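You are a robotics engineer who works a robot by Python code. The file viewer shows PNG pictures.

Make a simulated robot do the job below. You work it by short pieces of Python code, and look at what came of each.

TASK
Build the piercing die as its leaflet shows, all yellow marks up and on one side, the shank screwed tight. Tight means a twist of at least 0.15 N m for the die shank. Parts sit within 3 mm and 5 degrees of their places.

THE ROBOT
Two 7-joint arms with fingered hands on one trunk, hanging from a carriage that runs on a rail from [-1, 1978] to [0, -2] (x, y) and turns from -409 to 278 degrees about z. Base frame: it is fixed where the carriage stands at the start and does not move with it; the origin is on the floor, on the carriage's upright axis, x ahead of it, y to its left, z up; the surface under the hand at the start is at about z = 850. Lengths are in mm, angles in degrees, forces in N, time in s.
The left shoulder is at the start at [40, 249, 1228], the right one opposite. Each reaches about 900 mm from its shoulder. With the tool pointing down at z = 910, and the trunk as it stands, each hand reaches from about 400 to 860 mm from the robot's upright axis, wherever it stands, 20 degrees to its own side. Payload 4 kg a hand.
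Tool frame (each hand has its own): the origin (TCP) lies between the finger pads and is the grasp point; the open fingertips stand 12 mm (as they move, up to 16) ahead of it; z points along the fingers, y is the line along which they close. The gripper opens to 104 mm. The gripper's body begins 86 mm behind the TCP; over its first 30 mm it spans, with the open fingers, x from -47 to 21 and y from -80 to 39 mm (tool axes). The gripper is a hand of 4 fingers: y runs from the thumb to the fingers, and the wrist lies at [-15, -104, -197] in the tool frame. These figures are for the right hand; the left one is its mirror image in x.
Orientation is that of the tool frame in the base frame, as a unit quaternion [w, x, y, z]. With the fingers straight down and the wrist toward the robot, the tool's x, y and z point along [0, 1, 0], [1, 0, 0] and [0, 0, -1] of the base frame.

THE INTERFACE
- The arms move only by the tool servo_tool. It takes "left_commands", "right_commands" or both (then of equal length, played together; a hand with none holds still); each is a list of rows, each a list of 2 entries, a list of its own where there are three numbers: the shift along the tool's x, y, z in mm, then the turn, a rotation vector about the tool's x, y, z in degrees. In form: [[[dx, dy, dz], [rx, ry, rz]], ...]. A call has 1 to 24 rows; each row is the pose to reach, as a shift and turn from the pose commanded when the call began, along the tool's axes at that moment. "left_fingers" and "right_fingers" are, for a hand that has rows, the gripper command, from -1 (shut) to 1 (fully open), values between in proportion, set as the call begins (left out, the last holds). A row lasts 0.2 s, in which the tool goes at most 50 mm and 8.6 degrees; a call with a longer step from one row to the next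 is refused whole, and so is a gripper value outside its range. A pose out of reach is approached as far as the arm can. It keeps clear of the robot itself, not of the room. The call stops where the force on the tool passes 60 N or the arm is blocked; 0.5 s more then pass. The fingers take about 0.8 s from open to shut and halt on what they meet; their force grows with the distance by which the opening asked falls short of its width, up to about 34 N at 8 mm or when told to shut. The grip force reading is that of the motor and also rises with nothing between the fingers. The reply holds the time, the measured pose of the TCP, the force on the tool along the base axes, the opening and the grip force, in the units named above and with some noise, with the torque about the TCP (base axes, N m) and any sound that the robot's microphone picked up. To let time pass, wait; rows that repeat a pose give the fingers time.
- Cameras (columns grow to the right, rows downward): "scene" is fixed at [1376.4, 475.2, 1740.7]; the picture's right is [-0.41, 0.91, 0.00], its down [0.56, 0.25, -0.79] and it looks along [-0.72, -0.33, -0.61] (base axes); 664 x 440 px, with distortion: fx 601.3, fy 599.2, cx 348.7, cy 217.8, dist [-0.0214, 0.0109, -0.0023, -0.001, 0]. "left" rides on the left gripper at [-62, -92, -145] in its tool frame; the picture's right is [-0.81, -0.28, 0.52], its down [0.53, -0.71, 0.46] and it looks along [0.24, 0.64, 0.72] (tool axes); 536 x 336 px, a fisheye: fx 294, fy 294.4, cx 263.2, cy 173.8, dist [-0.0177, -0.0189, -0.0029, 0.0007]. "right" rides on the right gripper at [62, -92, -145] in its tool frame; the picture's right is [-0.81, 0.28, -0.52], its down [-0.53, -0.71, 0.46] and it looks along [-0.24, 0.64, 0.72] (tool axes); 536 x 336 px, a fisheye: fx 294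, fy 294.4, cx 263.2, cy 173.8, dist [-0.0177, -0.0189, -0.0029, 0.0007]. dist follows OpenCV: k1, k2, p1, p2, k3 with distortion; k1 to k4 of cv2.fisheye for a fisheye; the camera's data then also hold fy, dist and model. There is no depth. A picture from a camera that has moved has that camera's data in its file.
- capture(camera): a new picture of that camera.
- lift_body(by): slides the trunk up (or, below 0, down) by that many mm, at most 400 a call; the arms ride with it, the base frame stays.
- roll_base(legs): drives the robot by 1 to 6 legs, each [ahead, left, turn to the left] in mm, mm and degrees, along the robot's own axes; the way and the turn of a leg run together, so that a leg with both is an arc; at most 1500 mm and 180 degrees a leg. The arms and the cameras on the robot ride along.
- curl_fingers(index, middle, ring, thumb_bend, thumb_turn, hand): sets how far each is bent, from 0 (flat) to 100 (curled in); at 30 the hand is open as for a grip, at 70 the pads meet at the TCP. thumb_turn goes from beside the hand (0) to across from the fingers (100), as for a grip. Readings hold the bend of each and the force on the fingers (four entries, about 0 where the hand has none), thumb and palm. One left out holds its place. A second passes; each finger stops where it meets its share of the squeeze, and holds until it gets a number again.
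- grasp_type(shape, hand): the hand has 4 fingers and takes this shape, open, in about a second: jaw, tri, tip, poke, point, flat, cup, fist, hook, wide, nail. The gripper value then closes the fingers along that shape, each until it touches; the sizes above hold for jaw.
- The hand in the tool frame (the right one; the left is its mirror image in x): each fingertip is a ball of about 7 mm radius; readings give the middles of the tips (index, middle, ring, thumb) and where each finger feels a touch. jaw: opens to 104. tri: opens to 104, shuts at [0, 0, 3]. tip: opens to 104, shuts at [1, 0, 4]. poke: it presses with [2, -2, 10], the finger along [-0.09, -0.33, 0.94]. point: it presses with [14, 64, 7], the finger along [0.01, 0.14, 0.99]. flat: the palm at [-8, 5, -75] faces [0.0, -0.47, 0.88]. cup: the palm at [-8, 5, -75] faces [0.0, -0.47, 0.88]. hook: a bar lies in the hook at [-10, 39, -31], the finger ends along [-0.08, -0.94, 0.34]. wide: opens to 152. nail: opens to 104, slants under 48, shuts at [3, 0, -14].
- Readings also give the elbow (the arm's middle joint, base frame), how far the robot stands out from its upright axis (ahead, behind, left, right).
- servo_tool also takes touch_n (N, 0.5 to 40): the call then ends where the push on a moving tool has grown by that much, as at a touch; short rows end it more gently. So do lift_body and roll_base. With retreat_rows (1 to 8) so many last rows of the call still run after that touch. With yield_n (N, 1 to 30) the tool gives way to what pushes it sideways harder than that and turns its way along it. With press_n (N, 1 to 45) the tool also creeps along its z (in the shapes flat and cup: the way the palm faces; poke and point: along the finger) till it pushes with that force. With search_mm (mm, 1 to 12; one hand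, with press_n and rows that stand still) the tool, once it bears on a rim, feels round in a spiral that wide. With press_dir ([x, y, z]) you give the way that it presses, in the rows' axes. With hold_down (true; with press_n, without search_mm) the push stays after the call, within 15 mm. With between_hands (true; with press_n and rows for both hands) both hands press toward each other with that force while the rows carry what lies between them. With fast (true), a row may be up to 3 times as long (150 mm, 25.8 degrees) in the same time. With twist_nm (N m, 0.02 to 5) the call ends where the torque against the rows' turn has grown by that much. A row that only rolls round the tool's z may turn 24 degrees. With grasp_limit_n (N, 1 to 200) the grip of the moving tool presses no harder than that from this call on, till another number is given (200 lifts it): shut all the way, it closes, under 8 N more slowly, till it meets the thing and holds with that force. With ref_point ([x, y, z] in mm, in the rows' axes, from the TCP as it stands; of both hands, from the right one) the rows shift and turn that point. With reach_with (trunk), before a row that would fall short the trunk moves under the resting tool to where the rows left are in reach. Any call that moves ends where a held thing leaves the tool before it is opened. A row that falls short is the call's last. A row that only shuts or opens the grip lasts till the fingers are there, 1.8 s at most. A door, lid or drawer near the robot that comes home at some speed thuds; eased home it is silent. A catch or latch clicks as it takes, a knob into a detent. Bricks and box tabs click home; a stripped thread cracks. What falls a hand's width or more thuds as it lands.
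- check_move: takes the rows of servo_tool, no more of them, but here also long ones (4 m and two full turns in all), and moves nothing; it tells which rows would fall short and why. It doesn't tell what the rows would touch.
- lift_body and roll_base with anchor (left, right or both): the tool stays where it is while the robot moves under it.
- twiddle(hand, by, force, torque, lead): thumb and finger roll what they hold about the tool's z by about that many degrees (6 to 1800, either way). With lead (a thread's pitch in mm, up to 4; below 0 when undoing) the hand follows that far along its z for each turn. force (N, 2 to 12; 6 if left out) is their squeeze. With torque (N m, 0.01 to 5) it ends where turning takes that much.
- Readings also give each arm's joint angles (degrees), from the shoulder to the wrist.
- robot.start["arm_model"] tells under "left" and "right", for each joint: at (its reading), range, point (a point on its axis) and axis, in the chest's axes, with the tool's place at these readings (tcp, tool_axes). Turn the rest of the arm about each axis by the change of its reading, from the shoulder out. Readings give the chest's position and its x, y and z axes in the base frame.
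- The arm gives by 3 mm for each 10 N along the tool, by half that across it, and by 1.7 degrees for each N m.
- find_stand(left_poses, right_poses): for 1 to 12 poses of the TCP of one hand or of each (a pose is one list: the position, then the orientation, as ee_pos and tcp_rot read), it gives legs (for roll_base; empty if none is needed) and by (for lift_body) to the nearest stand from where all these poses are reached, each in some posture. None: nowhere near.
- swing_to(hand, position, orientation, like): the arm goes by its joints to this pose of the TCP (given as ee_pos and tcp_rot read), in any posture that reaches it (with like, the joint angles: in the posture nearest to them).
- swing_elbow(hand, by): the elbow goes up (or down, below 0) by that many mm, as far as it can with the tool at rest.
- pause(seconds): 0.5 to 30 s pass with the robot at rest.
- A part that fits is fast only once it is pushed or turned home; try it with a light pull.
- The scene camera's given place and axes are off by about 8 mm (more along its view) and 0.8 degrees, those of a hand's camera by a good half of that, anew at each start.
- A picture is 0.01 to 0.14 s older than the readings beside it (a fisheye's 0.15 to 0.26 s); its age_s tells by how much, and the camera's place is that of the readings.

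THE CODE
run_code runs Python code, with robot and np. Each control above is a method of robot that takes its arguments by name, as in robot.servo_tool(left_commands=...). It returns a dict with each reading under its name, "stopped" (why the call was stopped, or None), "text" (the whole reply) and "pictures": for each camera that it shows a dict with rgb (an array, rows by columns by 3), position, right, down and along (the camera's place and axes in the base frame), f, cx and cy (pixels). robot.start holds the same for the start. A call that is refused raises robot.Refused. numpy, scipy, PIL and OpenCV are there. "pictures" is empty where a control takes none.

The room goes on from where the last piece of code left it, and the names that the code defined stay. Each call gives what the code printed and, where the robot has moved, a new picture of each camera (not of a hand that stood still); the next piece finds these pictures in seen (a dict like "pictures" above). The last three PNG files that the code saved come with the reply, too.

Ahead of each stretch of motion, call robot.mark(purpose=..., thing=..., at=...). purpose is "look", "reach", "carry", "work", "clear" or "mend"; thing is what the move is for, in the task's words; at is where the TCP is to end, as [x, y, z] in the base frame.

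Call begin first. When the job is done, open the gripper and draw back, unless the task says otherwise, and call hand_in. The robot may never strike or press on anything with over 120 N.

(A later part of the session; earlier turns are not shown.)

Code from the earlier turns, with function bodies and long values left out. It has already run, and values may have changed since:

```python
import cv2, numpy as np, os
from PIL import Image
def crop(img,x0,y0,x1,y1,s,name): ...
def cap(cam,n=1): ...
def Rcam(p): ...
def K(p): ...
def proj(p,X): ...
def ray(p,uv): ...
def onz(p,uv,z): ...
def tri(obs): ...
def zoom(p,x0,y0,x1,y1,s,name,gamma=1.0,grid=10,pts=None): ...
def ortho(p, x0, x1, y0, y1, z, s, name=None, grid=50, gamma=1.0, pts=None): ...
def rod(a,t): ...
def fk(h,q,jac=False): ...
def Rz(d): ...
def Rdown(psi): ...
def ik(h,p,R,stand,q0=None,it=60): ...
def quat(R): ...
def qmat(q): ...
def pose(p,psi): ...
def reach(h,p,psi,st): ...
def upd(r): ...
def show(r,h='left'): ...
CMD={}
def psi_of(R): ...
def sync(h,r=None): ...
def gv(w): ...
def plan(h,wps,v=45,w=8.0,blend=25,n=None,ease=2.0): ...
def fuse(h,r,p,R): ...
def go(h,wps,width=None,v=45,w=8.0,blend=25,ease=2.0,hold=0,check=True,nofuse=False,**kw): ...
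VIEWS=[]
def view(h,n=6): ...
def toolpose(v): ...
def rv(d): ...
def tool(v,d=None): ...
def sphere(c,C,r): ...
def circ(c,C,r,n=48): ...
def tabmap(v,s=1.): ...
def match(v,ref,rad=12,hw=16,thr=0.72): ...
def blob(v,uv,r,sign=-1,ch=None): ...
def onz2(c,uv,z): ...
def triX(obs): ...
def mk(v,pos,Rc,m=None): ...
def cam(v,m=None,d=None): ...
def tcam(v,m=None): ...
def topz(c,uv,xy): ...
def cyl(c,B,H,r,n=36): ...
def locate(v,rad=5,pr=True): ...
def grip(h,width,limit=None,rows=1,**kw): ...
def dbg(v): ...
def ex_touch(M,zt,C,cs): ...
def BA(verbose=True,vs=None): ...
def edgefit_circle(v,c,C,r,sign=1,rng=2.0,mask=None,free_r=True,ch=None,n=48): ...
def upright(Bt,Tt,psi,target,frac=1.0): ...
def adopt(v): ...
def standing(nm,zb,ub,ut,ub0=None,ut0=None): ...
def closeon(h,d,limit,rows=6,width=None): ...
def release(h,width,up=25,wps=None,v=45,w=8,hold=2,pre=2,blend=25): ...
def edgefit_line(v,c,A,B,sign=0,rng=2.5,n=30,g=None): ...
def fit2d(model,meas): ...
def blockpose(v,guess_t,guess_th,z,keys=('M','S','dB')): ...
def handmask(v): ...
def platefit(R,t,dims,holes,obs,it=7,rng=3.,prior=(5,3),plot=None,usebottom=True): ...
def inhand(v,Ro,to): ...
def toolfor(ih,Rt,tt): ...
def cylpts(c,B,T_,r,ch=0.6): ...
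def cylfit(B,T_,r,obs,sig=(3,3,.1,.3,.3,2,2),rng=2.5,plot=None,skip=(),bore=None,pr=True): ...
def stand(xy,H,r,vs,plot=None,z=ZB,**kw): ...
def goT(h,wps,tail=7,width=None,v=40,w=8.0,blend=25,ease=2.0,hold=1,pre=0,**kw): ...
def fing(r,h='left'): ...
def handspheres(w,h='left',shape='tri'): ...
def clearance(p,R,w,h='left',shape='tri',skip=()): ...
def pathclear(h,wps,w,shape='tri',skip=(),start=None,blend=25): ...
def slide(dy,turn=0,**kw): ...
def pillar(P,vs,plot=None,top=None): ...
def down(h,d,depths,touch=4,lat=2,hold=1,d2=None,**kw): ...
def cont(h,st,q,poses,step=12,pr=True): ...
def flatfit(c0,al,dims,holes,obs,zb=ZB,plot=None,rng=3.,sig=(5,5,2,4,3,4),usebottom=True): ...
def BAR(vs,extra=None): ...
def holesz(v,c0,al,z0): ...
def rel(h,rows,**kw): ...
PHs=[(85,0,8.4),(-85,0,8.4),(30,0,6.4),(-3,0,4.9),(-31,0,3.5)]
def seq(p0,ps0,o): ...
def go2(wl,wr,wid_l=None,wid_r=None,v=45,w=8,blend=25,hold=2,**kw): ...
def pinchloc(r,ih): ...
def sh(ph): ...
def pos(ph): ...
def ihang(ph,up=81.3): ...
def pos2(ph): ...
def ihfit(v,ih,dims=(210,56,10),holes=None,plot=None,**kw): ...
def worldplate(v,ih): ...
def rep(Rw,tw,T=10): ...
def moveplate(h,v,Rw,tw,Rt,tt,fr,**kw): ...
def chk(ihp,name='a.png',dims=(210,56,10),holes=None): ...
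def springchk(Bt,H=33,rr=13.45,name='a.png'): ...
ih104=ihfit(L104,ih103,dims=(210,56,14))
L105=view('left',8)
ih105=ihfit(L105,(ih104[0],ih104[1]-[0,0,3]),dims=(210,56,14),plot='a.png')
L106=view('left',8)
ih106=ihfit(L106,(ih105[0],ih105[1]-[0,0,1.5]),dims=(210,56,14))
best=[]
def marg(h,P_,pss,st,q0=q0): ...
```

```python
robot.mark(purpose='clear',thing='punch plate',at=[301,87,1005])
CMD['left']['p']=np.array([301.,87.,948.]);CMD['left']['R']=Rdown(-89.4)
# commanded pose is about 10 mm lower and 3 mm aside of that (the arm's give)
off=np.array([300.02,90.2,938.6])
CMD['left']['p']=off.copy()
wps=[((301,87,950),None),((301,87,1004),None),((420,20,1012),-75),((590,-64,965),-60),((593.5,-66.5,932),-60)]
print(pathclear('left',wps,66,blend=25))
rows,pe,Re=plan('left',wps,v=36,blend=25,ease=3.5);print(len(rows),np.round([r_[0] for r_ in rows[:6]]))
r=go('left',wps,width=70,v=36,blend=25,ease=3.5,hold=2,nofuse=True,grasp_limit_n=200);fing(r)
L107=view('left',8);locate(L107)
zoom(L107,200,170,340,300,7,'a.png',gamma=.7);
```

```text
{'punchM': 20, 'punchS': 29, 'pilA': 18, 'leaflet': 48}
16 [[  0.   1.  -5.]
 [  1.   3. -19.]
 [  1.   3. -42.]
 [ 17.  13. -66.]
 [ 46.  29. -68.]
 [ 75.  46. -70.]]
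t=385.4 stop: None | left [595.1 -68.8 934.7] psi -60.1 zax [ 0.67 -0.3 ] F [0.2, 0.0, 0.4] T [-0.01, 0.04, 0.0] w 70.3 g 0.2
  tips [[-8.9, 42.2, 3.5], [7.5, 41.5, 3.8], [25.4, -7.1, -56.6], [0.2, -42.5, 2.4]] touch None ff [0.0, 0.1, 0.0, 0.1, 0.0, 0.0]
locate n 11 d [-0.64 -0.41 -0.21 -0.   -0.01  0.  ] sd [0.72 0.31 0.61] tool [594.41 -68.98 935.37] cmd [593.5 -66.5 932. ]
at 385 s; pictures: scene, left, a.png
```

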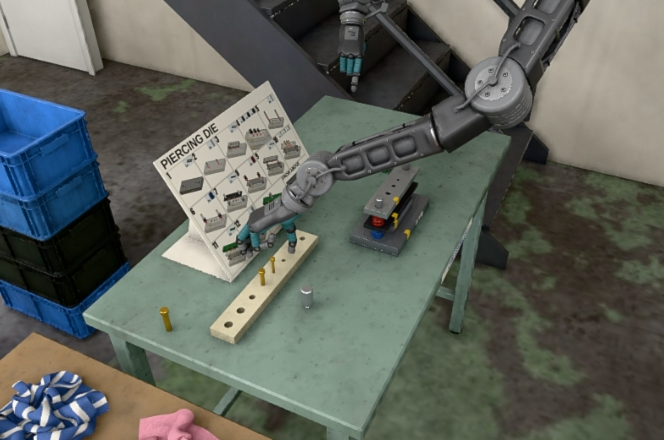

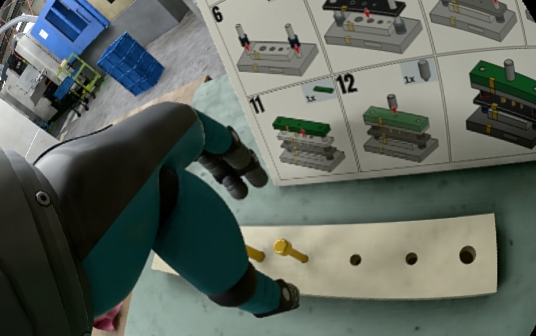

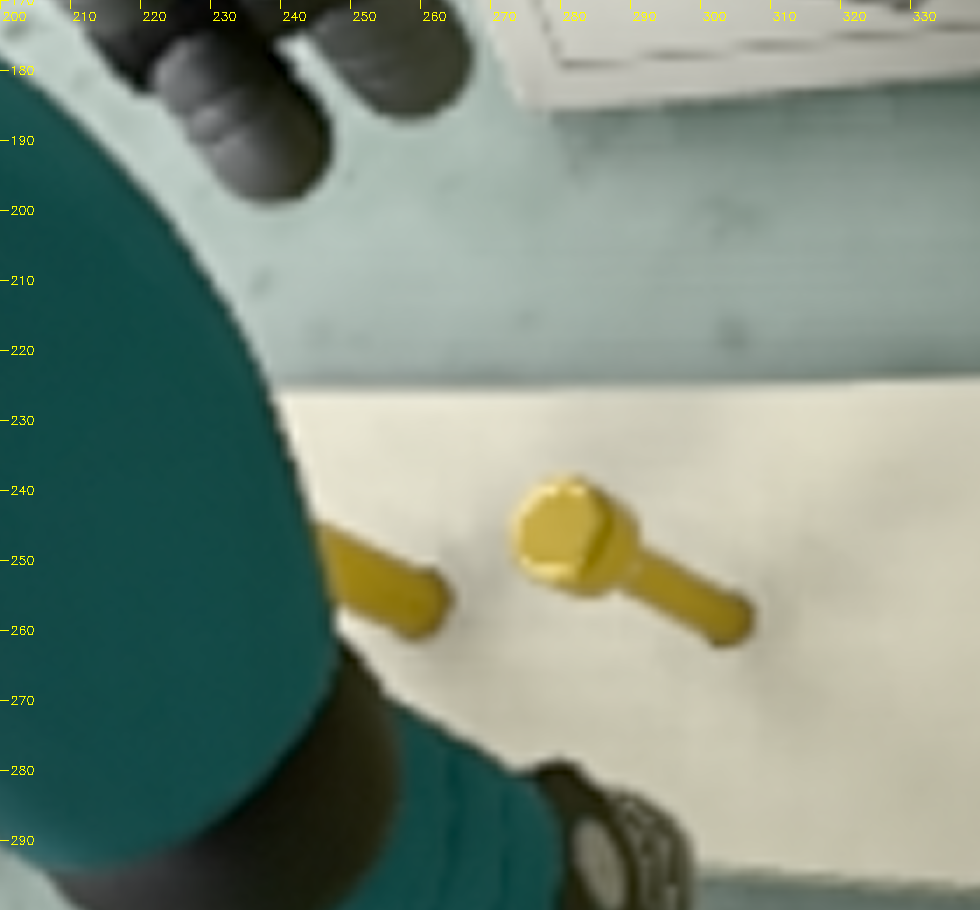

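```python
S2=cap('scene',10)
def seen_in(X,vs,margin=15):
    out=[]
    for v in vs:
        c=cam(v);d=np.array(X)-c['position']
        if d@c['along']<30: continue
        q=proj(c,np.array(X,float))
        if margin<q[0]<536-margin and margin<q[1]<336-margin and handmask(v)[int(q[1]),int(q[0])]==0 and len(v.get('m',[]))>=8: out.append((round(float(np.linalg.norm(d))),v))
    return sorted(out,key=lambda a:a[0])
names={id(v):k for k,v in list(globals().items()) if isinstance(v,dict) and 'rgbf' in v and k[0] in 'LRS' and k[1:].isdigit()}
cand=[(d,v) for d,v in seen_in((593.5,-66.5,910),[v for v in VIEWS if v['h']=='left' and v['r']['time']>60])]
print([(d,names.get(id(v)),round(v['r']['time']),np.round(cam(v)['position'])) for d,v in cand[:8]])
vs=[v for d,v in cand[:4]]
hS=cylfit([593.5,-66.5,905],[593.5,-66.5,913],5.5,[(v,cam(v)) for v in vs],sig=(3,3,3,.3,.3,3,1),plot='a.png')
sS=cylfit([593.5,-66.5,872.2],hS[0],3,[(v,cam(v)) for v in vs],sig=(2,2,.1,2,2,.1,1),skip=(1,),plot='b.png')
```

```text
[(203, 'L107', 385, array([ 494.,  -21., 1081.])), (215, 'L48', 129, array([ 619.,  -21., 1119.])), (222, 'L53', 147, array([ 657.,  -30., 1119.])), (239, 'L47', 126, array([ 617.,  -20., 1144.])), (247, 'L49', 130, array([ 619.,  -21., 1151.])), (248, 'L52', 144, array([ 657.,  -31., 1147.])), (389, 'L30', 84, array([ 248.,   77., 1016.])), (390, 'L64', 180, array([ 321.,  177., 1048.]))]
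cyl n [50, 50, 50, 49] B [592.01 -66.17 906.21] T [592.44 -66.97 914.11] r 4.82 len 7.95 sd [0.08 0.11 0.26 0.13 0.18 0.34 0.04]
cyl n [34, 34, 34, 34] B [593.39 -66.63 872.15] T [592.21 -65.51 906.16] r 3.56 len 34.05 sd [0.06 0.07 0.11 0.3  0.24 0.1  0.04]
at 385 s; pictures: a.png, b.png
```

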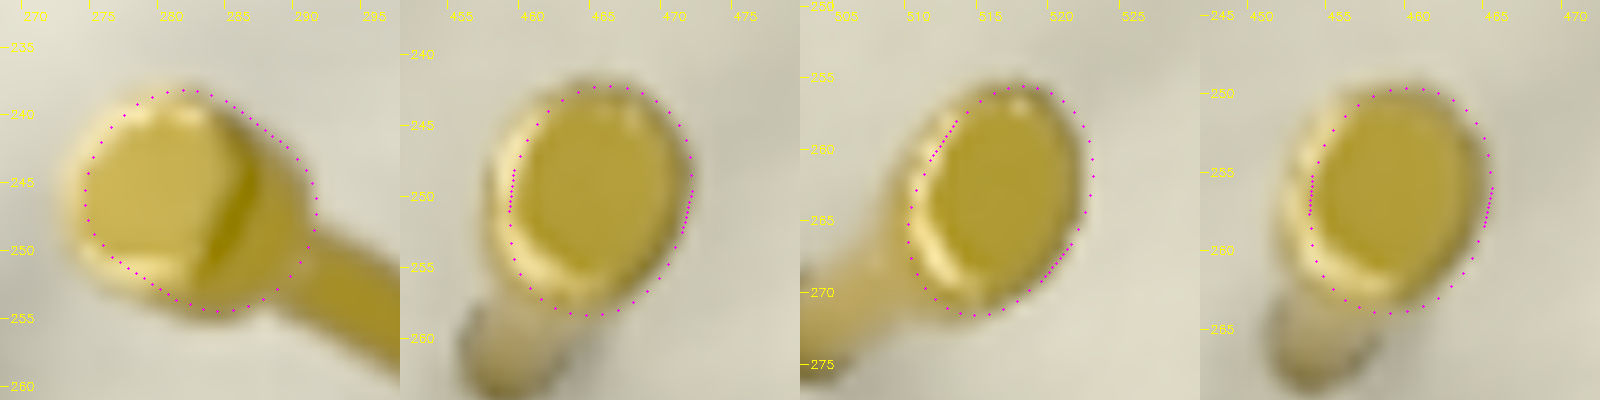

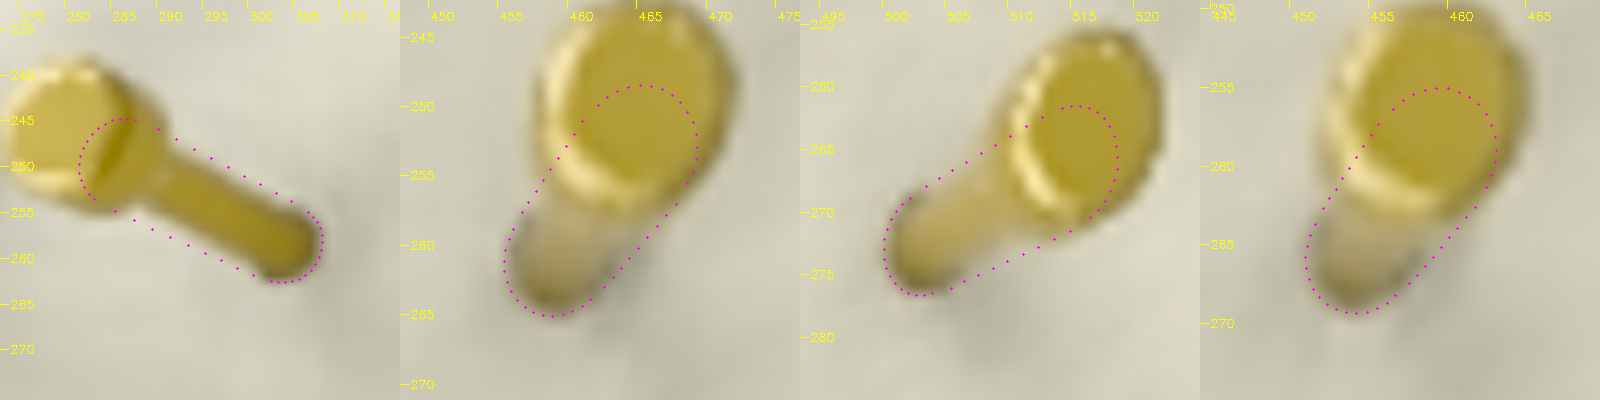

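```python
adopt(L107)
robot.mark(purpose='reach',thing='small punch',at=[593,-66,913])
hS=cylfit([592.6,-66.0,906],[592.6,-66.0,914],5.3,[(L107,cam(L107))],sig=(2,2,.1,.2,.2,.3,.2),rng=2.5)
hc=(hS[0]+hS[1])/2
Rg=Rdown(-60);pg=np.r_[hc[:2],913.3]-Rg@[0,1.5,0]
r=go('left',[(pg+[0,0,8],Rg),(pg,Rg)],width=24,v=7,blend=5,hold=2,nofuse=True);fing(r)
L108=view('left',8);locate(L108)
hS=cylfit(hS[0],hS[1],5.3,[(L108,cam(L108))],sig=(2,2,.1,.2,.2,.3,.2),rng=3,plot='a.png')
p,R=tool(L108);print(R.T@(hS[0]-p),R.T@(hS[1]-p))
```

```text
cyl n [50] B [592.35 -65.87 906.  ] T [592.11 -66.02 913.65] r 5.22 len 7.66 sd [0.22 0.13 0.1  0.34 0.21 0.36 0.07]
t=387.3 stop: None | left [590.8 -66.  914.7] psi -60.2 zax [0. 0.] F [0.6, 0.4, 0.2] T [-0.01, 0.02, -0.01] w 22.7 g 0.1
  tips [[-8.3, 19.2, 4.0], [8.3, 17.2, 4.2], [25.1, -7.0, -55.1], [0.0, -18.8, 2.2]] touch None ff [0.0, 0.0, 0.0, 0.0, 0.0, 0.0]
locate n 10 d [-0.25  0.63  0.16  0.   -0.01  0.03] sd [0.63 0.27 0.58] tool [590.81 -64.93 915.07] cmd [591.48 -64.64 913.3 ]
cyl n [47] B [591.72 -66.23 906.  ] T [591.58 -66.26 913.49] r 5.45 len 7.49 sd [0.2  0.13 0.1  0.22 0.19 0.28 0.06]
[0.14 1.57 9.07] [0.01 1.54 1.58]
at 387 s; pictures: scene, left, a.png
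```

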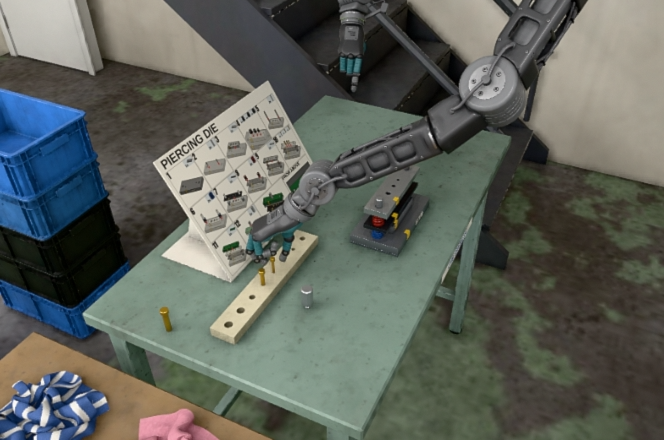

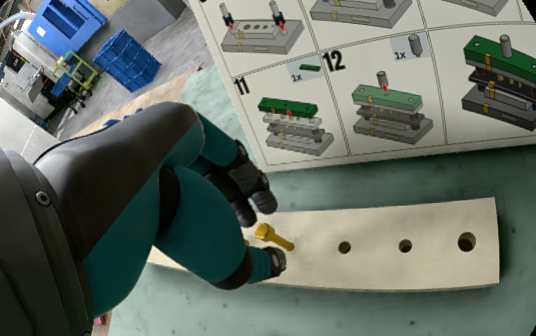

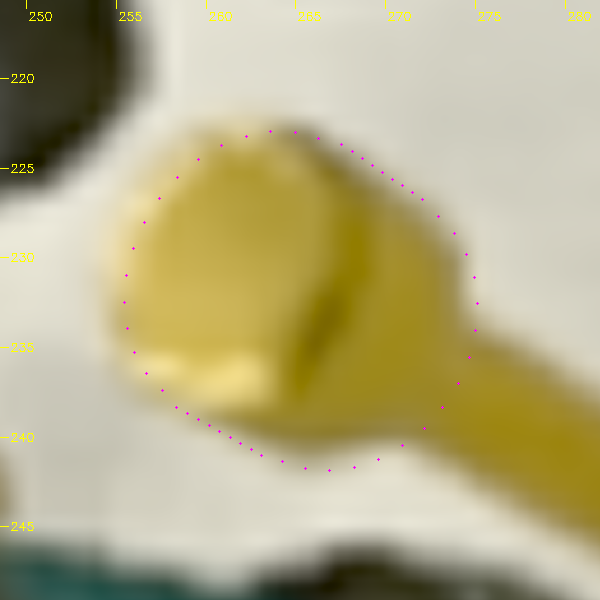

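```python
adopt(L108)
r=closeon('left',(0,0,1.3),7,rows=6)
L109=view('left',8);locate(L109)
zoom(L109,230,195,310,275,11,'a.png',gamma=.7);
```

```text
t=389.0 stop: None | left [590.9 -64.6 912.6] psi -60.2 zax [0. 0.] F [0.1, -0.3, -0.2] T [0.0, 0.02, -0.01] w 2.6 g 7.1
  tips [[-9.5, 8.9, 4.1], [7.5, 10.1, 2.9], [24.8, -7.5, -60.2], [-1.0, -6.8, 3.6]] ff [3.3, 5.2, 0.0, 0.1, 6.6, 0.0] touch [[-4.9, 7.3, 3.8], [4.7, 7.5, 3.3], None, [0.3, -2.2, 3.2]]
locate n 9 d [-0.07  0.3   0.25  0.   -0.01  0.02] sd [0.64 0.27 0.59] tool [590.47 -65.07 912.8 ] cmd [590.81 -64.93 913.77]
at 389 s; pictures: scene, left, a.png
```

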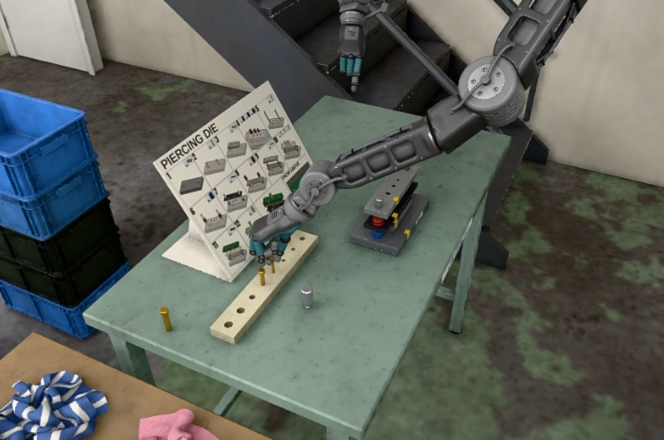

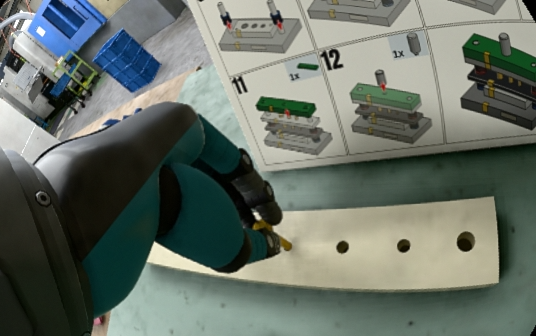

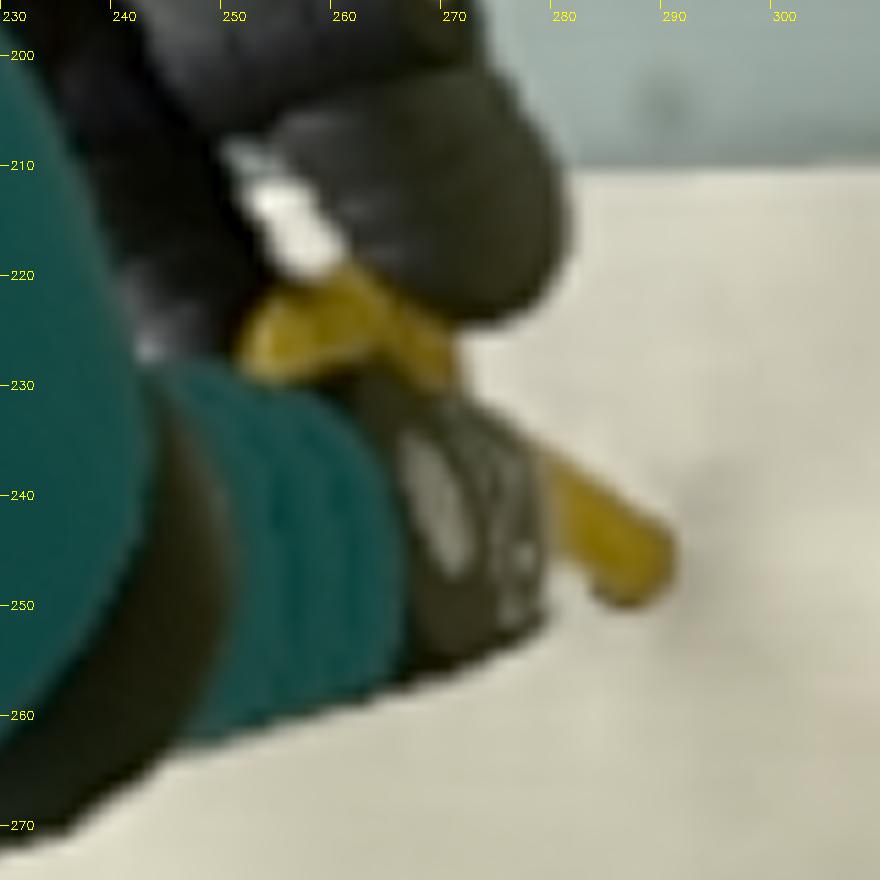

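```python
adopt(L109)
robot.mark(purpose='carry',thing='small punch',at=[270,87,966])
r=rel('left',[((0,0,-z),(0,0,0)) for z in (2,6,12,19,27,33,35,35,35)])
L110=view('left',8);locate(L110);S2=cap('scene',10)
p,R=tool(L110);c=cam(L110)
pts=cyl(c,p+R@[2.6,2.3,57.5],p+R@[0,3.8,7],2.9)
a=zoom(L110,240,205,320,285,10,None,gamma=.7,pts=pts[::3])
cs=cam(S2);q=proj(cs,p+R@[0,3,35]);b=zoom(S2,q[0]-20,q[1]-20,q[0]+20,q[1]+20,20.01,None,gamma=.7,pts=cyl(cs,p+R@[2.6,2.3,57.5],p+R@[0,3.8,7],2.9)[::3])
Image.fromarray(np.hstack([a,b[:800,:800]])).save('a.png')
```

```text
t=390.9 stop: None | left [592.9 -64.7 947. ] psi -60.2 zax [0. 0.] F [0.5, 0.1, 0.1] T [0.0, -0.01, -0.01] w 2.5 g 6.8
  tips [[-9.5, 8.9, 4.1], [7.5, 10.1, 2.9], [25.6, -5.0, -65.5], [-1.0, -6.8, 3.6]] touch [[-5.1, 6.6, 3.9], [3.8, 6.8, 3.0], None, [0.1, -2.5, 3.6]] ff [3.4, 5.1, 0.0, 0.0, 6.5, 0.0]
locate n 15 d [-0.49  1.11  0.33  0.05 -0.02  0.01] sd [0.47 0.28 0.45] tool [591.93 -63.99 948.03] cmd [590.46 -65.01 947.8 ]
at 391 s; pictures: scene, left, a.png
```

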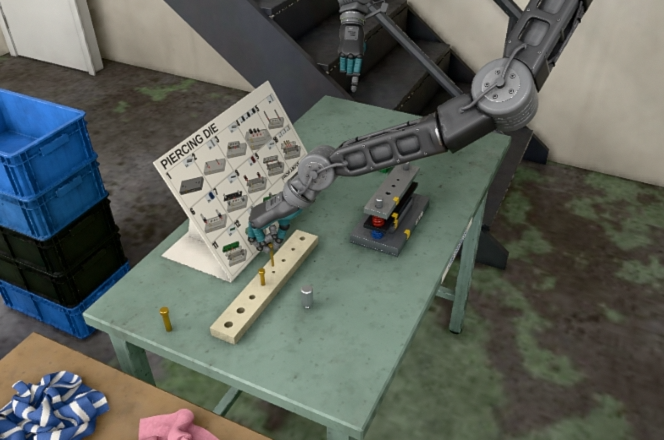

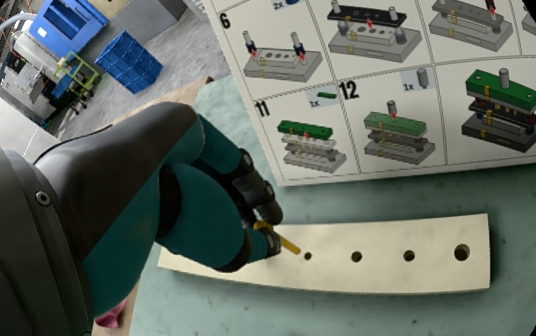

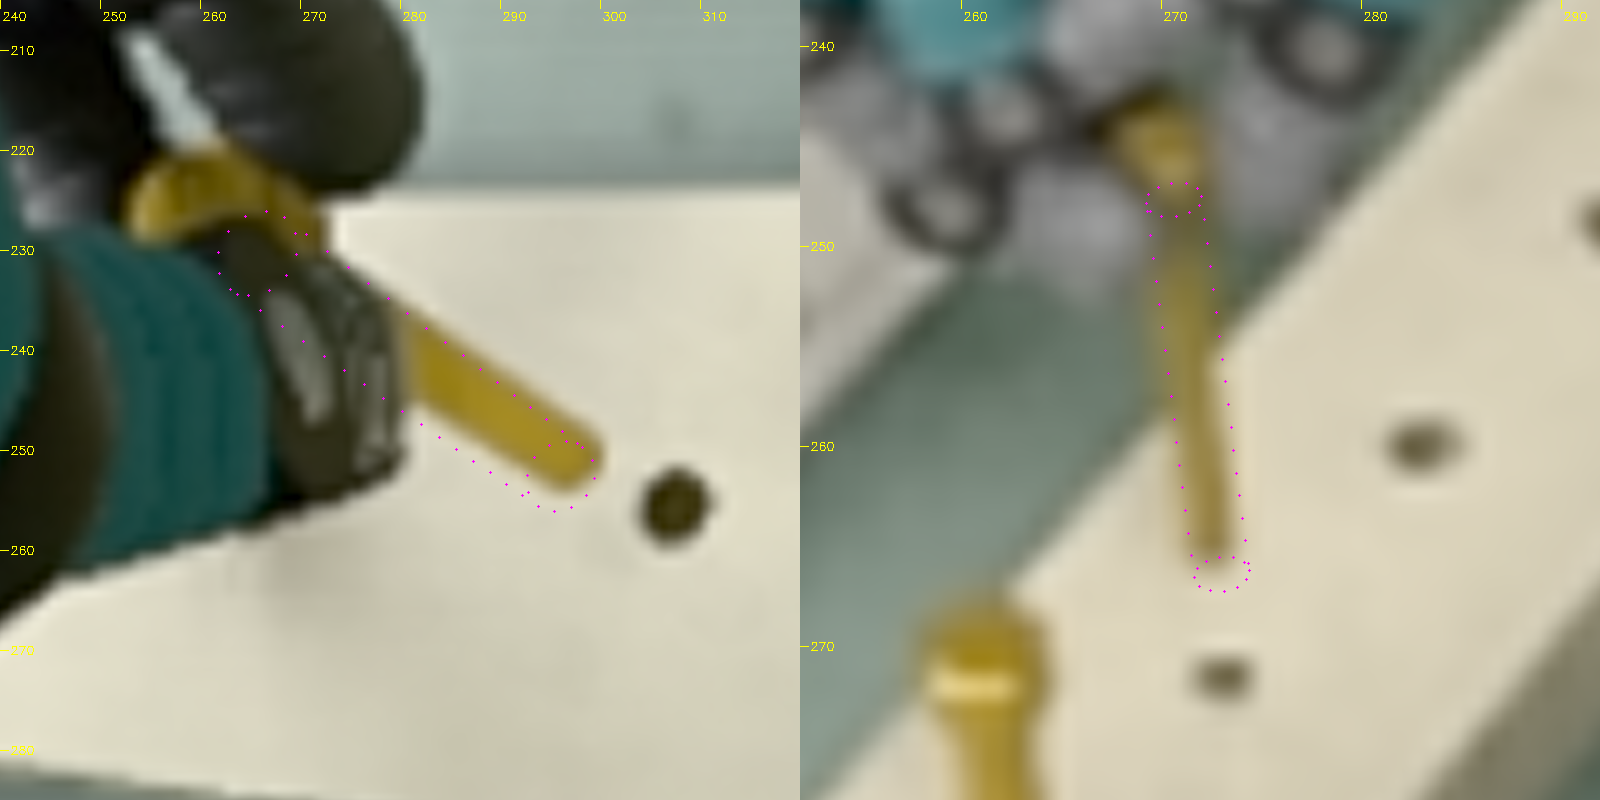

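```python
def shaftfit(v,Bt,Tt,rr,others=(),sig=(2,2,1.,1.5,1.5,.1,.15),plot=None):
    p,R=tool(v)
    B,T,r_=cylfit(p+R@Bt,p+R@Tt,rr,[(v,cam(v))]+[(o,cam(o)) for o in others],sig=sig,skip=(1,),plot=plot,rng=2.5)
    print('  in tool: tip',R.T@(B-p),'neck',R.T@(T-p));return R.T@(B-p),R.T@(T-p),B,T
Bt,Tt,_,_=shaftfit(L110,np.array([1.8,3.3,57.]),np.array([0,3.8,7.]),2.7,[S2],plot='a.png')
Tt=np.array([-0.2,3.9,7.])
adopt(L110)
pg,Rg=upright(Bt,Tt,-80,(269.7,87.2,963.5));print(pg,Rg)
wps=[((575,-55,1020),-62),(pg+[0,0,16],Rg),(pg,Rg)]
print(pathclear('left',wps,5,blend=30))
r=goT('left',wps,v=38,blend=30,hold=2,tail=6);fing(r)
L111=view('left',8);locate(L111);S2=cap('scene',10);R41=view('right',10);locate(R41)
Rp,tp=platefit(Rz(0),np.array([300.7,87,958.7]),(210,56,14),PHs[2:],[(L111,cam(L111),1)],prior=(1.5,.4),plot='b.png',usebottom=False)
Bt,Tt,B,T=shaftfit(L111,Bt,Tt,2.7,[S2,R41],plot='c.png')
print('hole',tp+Rp@[-31,0,0])
```

```text
cyl n [21, 34] B [593.92 -65.99 891.35] T [594.42 -67.74 941.35] r 2.97 len 50.03 sd [0.16 0.12 0.31 0.86 0.64 0.1  0.11]
  in tool: tip [ 0.76  2.65 56.68] neck [0.29 4.49 6.68]
[ 269.32   91.27 1020.1 ] [[ 0.98  0.17 -0.01]
 [ 0.17 -0.98 -0.03]
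 [-0.02  0.03 -1.  ]]
{'punchM': 37, 'punchS': 31, 'pilA': 48, 'pilB': 46}
t=394.6 stop: None | left [ 266.4   90.2 1020.4] psi -79.8 zax [-1.12 -1.6 ] F [-1.1, -0.5, -0.8] T [-0.01, -0.01, 0.02] w 2.5 g 6.6
  tips [[-9.5, 8.9, 4.1], [7.5, 10.1, 2.9], [25.6, -5.0, -65.5], [-1.0, -6.8, 3.6]] touch [[-5.9, 7.3, 3.7], [4.8, 6.7, 2.7], None, [0.0, -2.8, 3.8]] ff [3.6, 5.3, 0.1, 0.1, 6.3, 0.1]
locate n 84 d [0.84 0.88 0.04 0.05 0.01 0.06] sd [0.18 0.19 0.17] tool [ 267.65   90.49 1021.03] cmd [ 269.32   91.27 1020.1 ]
locate n 52 d [ 0.04  0.31  0.64 -0.02  0.03  0.01] sd [0.24 0.26 0.31] tool [  19.35 -139.22 1062.69] cmd [  20. -140. 1060.]
fit n [201] medres 0.23 t [300.51  87.69 958.96] rot [ 0.01  0.17 -0.29] sd [0.1  0.09 0.23 0.23 0.13 0.06]
cyl n [22, 34, 34] B [269.02  85.16 959.73] T [ 267.36   86.19 1009.4 ] r 2.80 len 49.70 sd [0.2  0.2  0.28 0.7  0.52 0.1  0.09]
  in tool: tip [ 1.92  3.97 61.39] neck [-0.77  3.89 11.76]
hole [269.51  87.84 959.04]
at 395 s; pictures: scene, left, a.png, b.png, c.png
```

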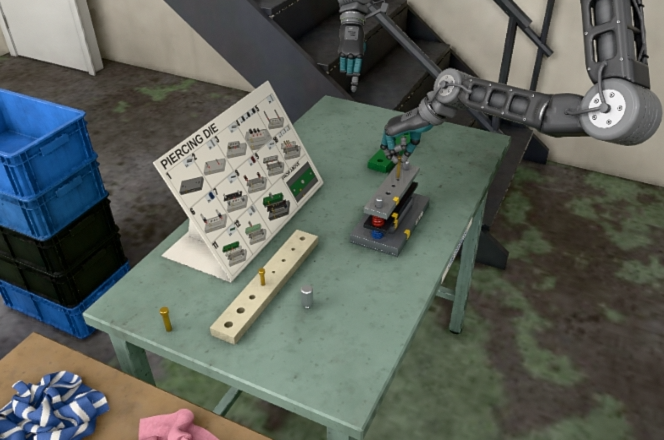

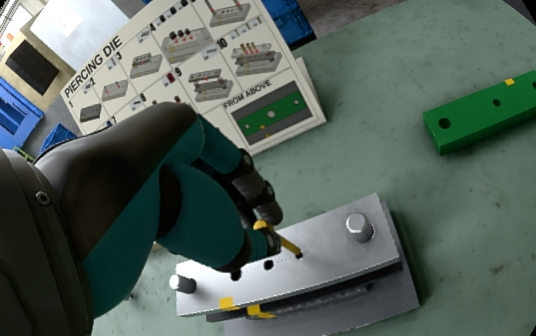

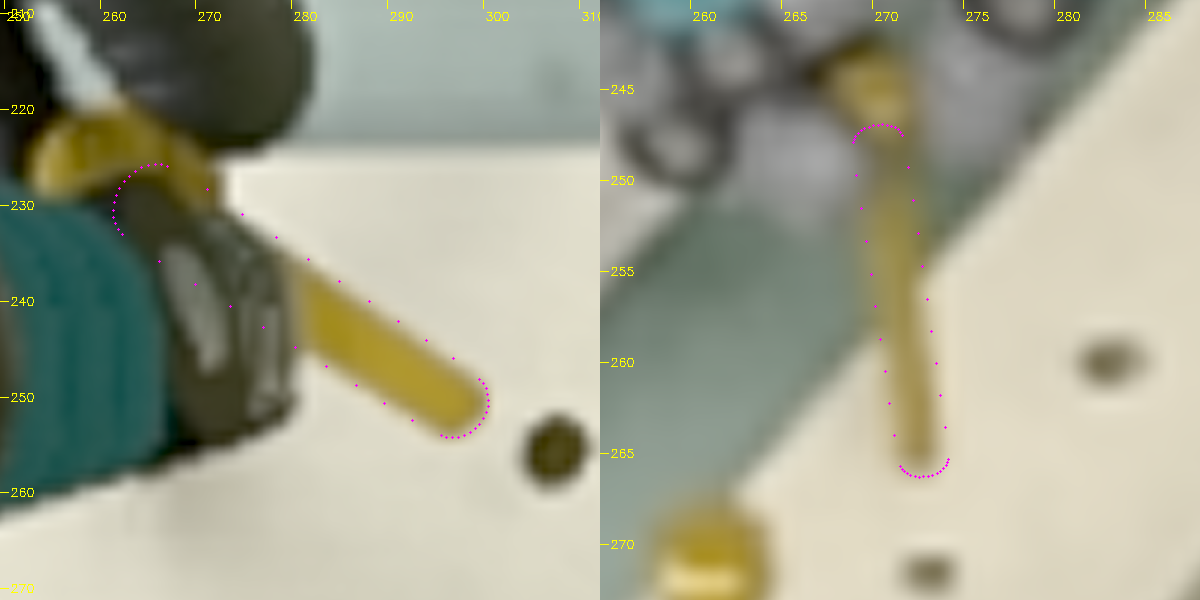

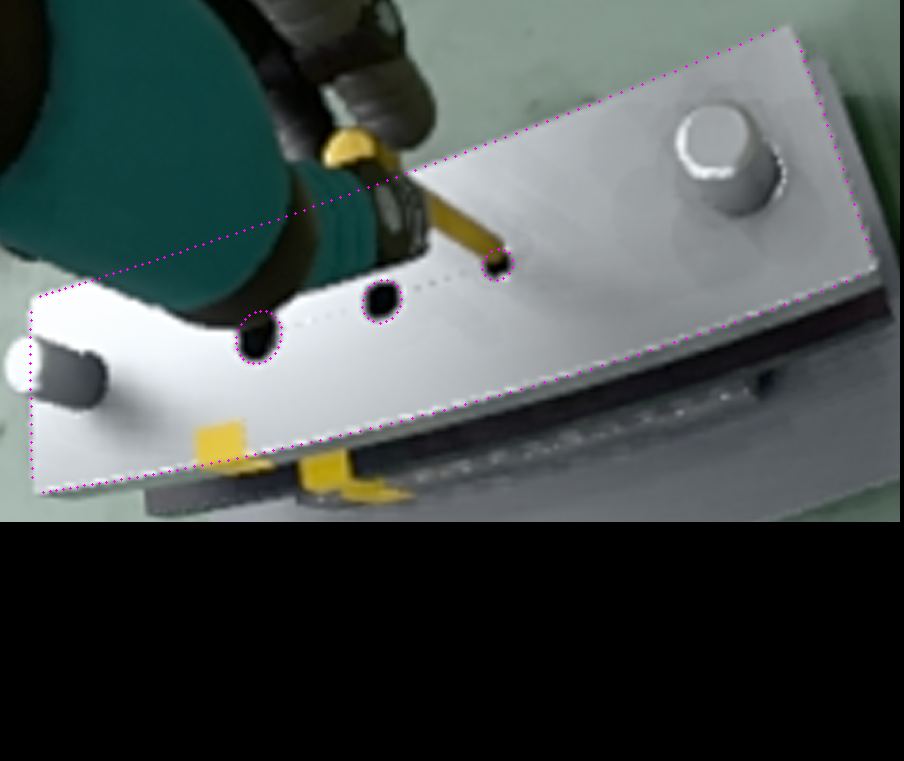

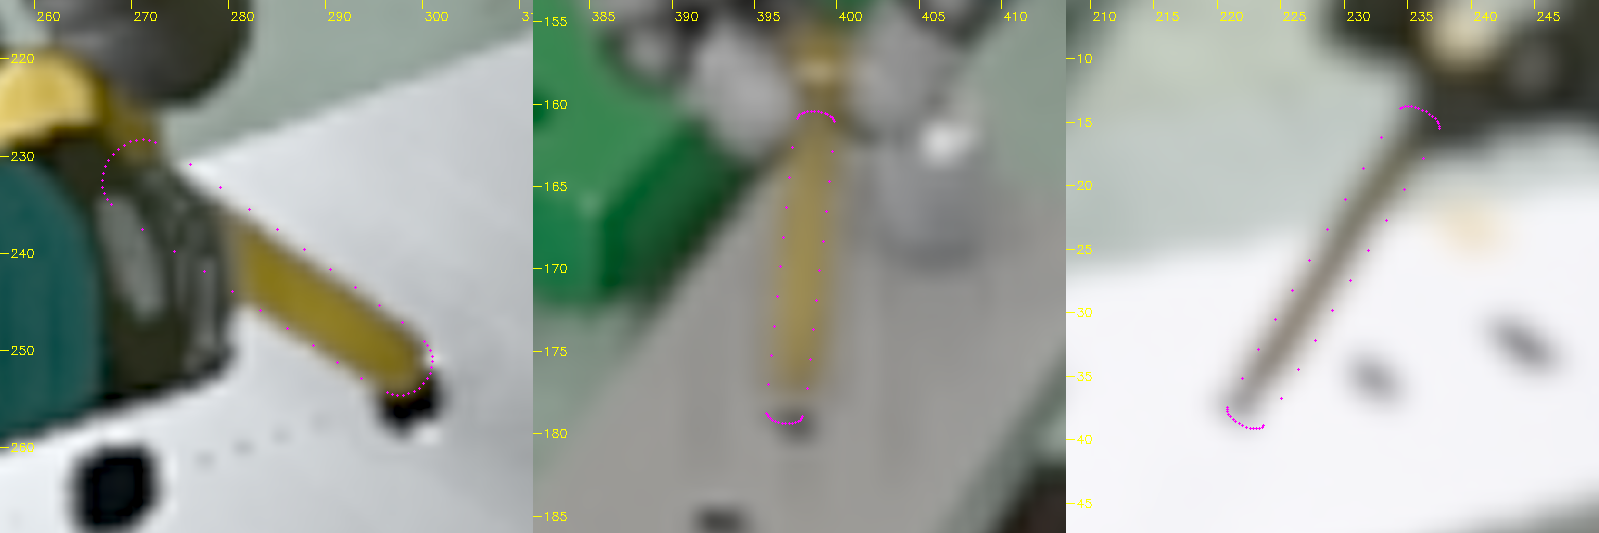

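```python
Bt,Tt,B,T=shaftfit(L111,np.array([0.9,2.8,57.2]),np.array([-0.2,3.9,7.]),2.8,[],sig=(2,2,.05,.5,.5,.1,.1))
hole=tp+Rp@[-31,0,0];print('tip',B,'neck',T,'hole',hole)
Ch,rh,e=edgefit_circle(L111,cam(L111),tp+Rp@[-3,0,-.3],4.6,sign=1);print(Ch,rh,e)
ims=[]
for v,hw in ((L111,16),(S2,12),(R41,18)):
    c=cam(v);pts=np.vstack([circ(c,B,2.8,16),circ(c,hole,3.2,16),circ(c,tp+Rp@[-3,0,0],4.6,16),circ(c,T,2.8,16)]);q=proj(c,B+[0,0,6])
    ims.append(zoom(v,q[0]-hw,q[1]-hw,q[0]+hw,q[1]+hw,601/2/hw,None,gamma=1,pts=pts)[:600,:600])
Image.fromarray(np.hstack(ims)).save('a.png')
```

```text
cyl n [22] B [267.89  86.29 963.92] T [ 268.03   86.48 1014.14] r 2.95 len 50.22 sd [0.17 0.17 0.05 0.46 0.47 0.1  0.11]
  in tool: tip [ 0.91  2.76 57.2 ] neck [-0.18  3.84  7.  ]
tip [267.89  86.29 963.92] neck [ 268.03   86.48 1014.14] hole [269.51  87.84 959.04]
[297.59  87.36 958.66] 5.039292660643571 0.2739915192940549
at 395 s; pictures: a.png
```

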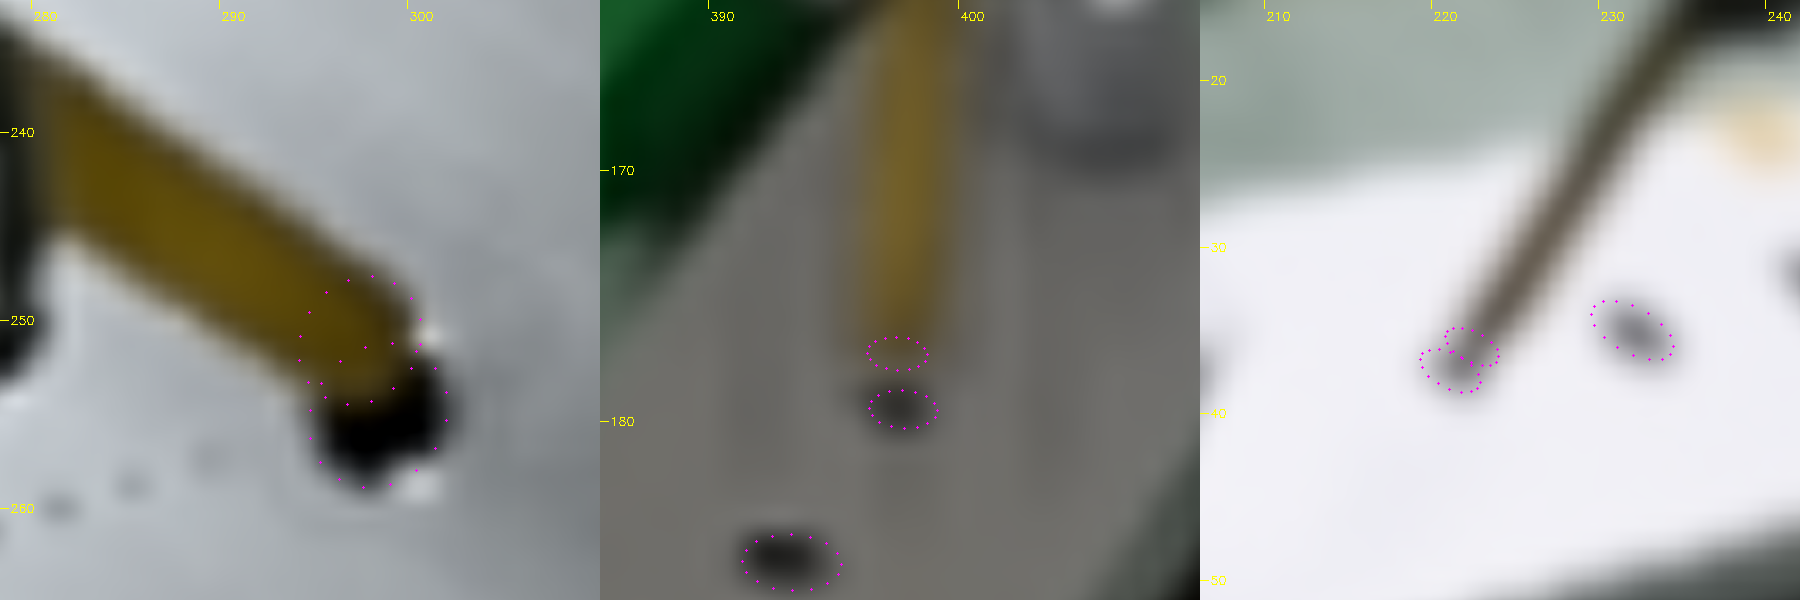

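```python
adopt(L111)
def wrel(h,pts,**kw):
    R=CMD[h]['R'];return rel(h,[(R.T@np.array(q,float),(0,0,0)) for q in pts],**kw)
r=wrel('left',[(1.6,1.3,-1),(1.6,1.3,-2.5),(1.6,1.3,-3.2),(1.6,1.3,-3.2),(1.6,1.3,-3.2)])
def punchchk(Bt,Tt,rr,u_,rh,name='a.png'):
    v=view('left',8);locate(v);p,R=tool(v);B=p+R@Bt;T=p+R@Tt
    Rq,tq=platefit(Rp,tp,(210,56,14),[h_ for h_ in PHs[2:] if h_[0]!=u_ and h_[0] not in FILLED],[(v,cam(v),1)],prior=(1.,.3),usebottom=False)
    hole=tq+Rq@[u_,0,0];print('tip',B,'neck',T,'hole',hole,'offset',hole-B)
    s=cap('scene',8);ims=[]
    for w,hw in ((v,18),(s,14)):
        c=cam(w);pts=np.vstack([circ(c,B,rr,20),circ(c,hole,rh,20),circ(c,T,rr,16)]);q=proj(c,hole+[0,0,6])
        ims.append(zoom(w,q[0]-hw,q[1]-hw,q[0]+hw,q[1]+hw,701/2/hw,None,gamma=.8,pts=pts)[:700,:700])
    Image.fromarray(np.hstack(ims)).save(name);return v,hole-B
FILLED=[]
L112,off=punchchk(Bt,Tt,2.8,-31,3.3)
```

```text
t=395.7 stop: None | left [ 268.5   91.4 1015.9] psi -79.8 zax [-1.02 -1.47] F [0.5, 0.8, -0.2] T [-0.03, -0.02, -0.01] w 2.5 g 7.1
  tips [[-9.5, 8.9, 4.1], [7.5, 10.1, 2.9], [25.6, -5.0, -65.5], [-1.0, -6.8, 3.6]] touch [[-5.0, 6.5, 4.4], [4.5, 6.2, 3.0], None, [0.0, -2.1, 2.6]] ff [3.5, 5.3, 0.0, 0.0, 6.4, 0.1]
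locate n 82 d [0.98 0.58 0.03 0.04 0.02 0.05] sd [0.18 0.18 0.17] tool [ 269.56   92.3  1016.88] cmd [ 269.25   91.79 1017.83]
fit n [184] medres 0.16 t [300.54  87.54 958.78] rot [-0.08  0.04 -0.25] sd [0.06 0.08 0.2  0.21 0.14 0.06]
tip [269.8   88.17 959.75] neck [ 269.94   88.29 1009.98] hole [269.55  87.67 958.8 ] offset [-0.26 -0.5  -0.95]
at 396 s; pictures: scene, left, a.png
```

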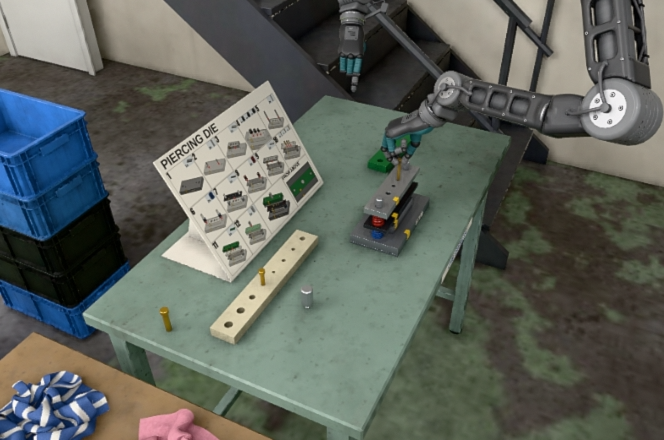

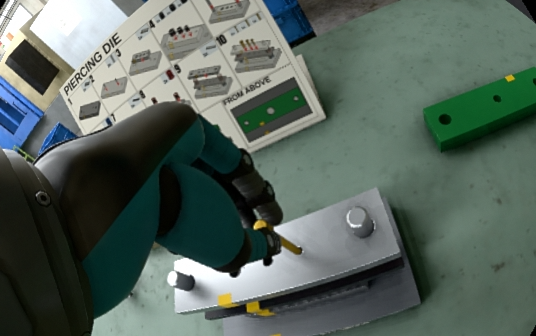

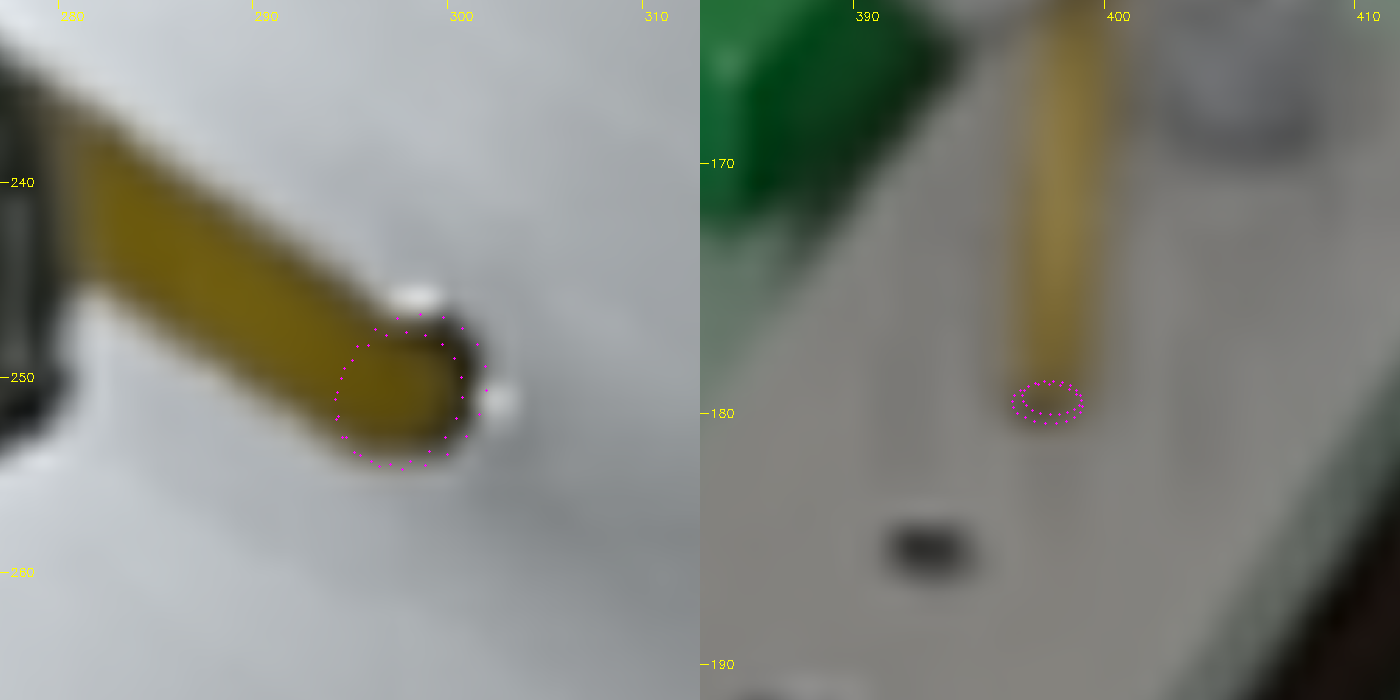

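```python
adopt(L112)
r=down('left',(-0.2,-0.3),[1.2,2.6,4.5,8,13,20,28,35,40,43,44.5,45.3],touch=2.5,lat=0,hold=2)
L113=view('left',8);locate(L113);S2=cap('scene',10);R42=view('right',10)
a=zoom(L113,230,195,310,275,8,None,gamma=.7);b=zoom(S2,375,160,425,210,12.8,None,gamma=.6);c_=zoom(R42,185,10,265,90,8,None,gamma=.7)
Image.fromarray(np.hstack([a,b[:640,:640],c_])).save('a.png')
```

```text
t=398.9 stop: stopped in row 12 (left hand): the force on the tool changed by as much as was asked; the commanded pose now lies on the row's line, as far along as the tool got | left [269.7  90.7 974.9] psi -79.8 zax [-1.12 -1.6 ] F [-0.8, 0.4, -0.4] T [0.0, 0.01, -0.03] w 2.5 g 6.9
  tips [[-9.5, 8.9, 4.1], [7.5, 10.1, 2.9], [25.6, -5.0, -65.5], [-1.0, -6.8, 3.6]] touch [[-4.9, 7.1, 4.3], [3.8, 6.5, 2.5], None, [-0.3, -1.5, 2.7]] ff [4.0, 5.0, 0.1, 0.1, 6.6, 0.0]
locate n 64 d [ 0.59  1.06 -0.47  0.02  0.04 -0.  ] sd [0.2  0.21 0.26] tool [269.96  91.75 975.17] cmd [269.7  90.7 974.9]
at 399 s; pictures: scene, left, a.png
```

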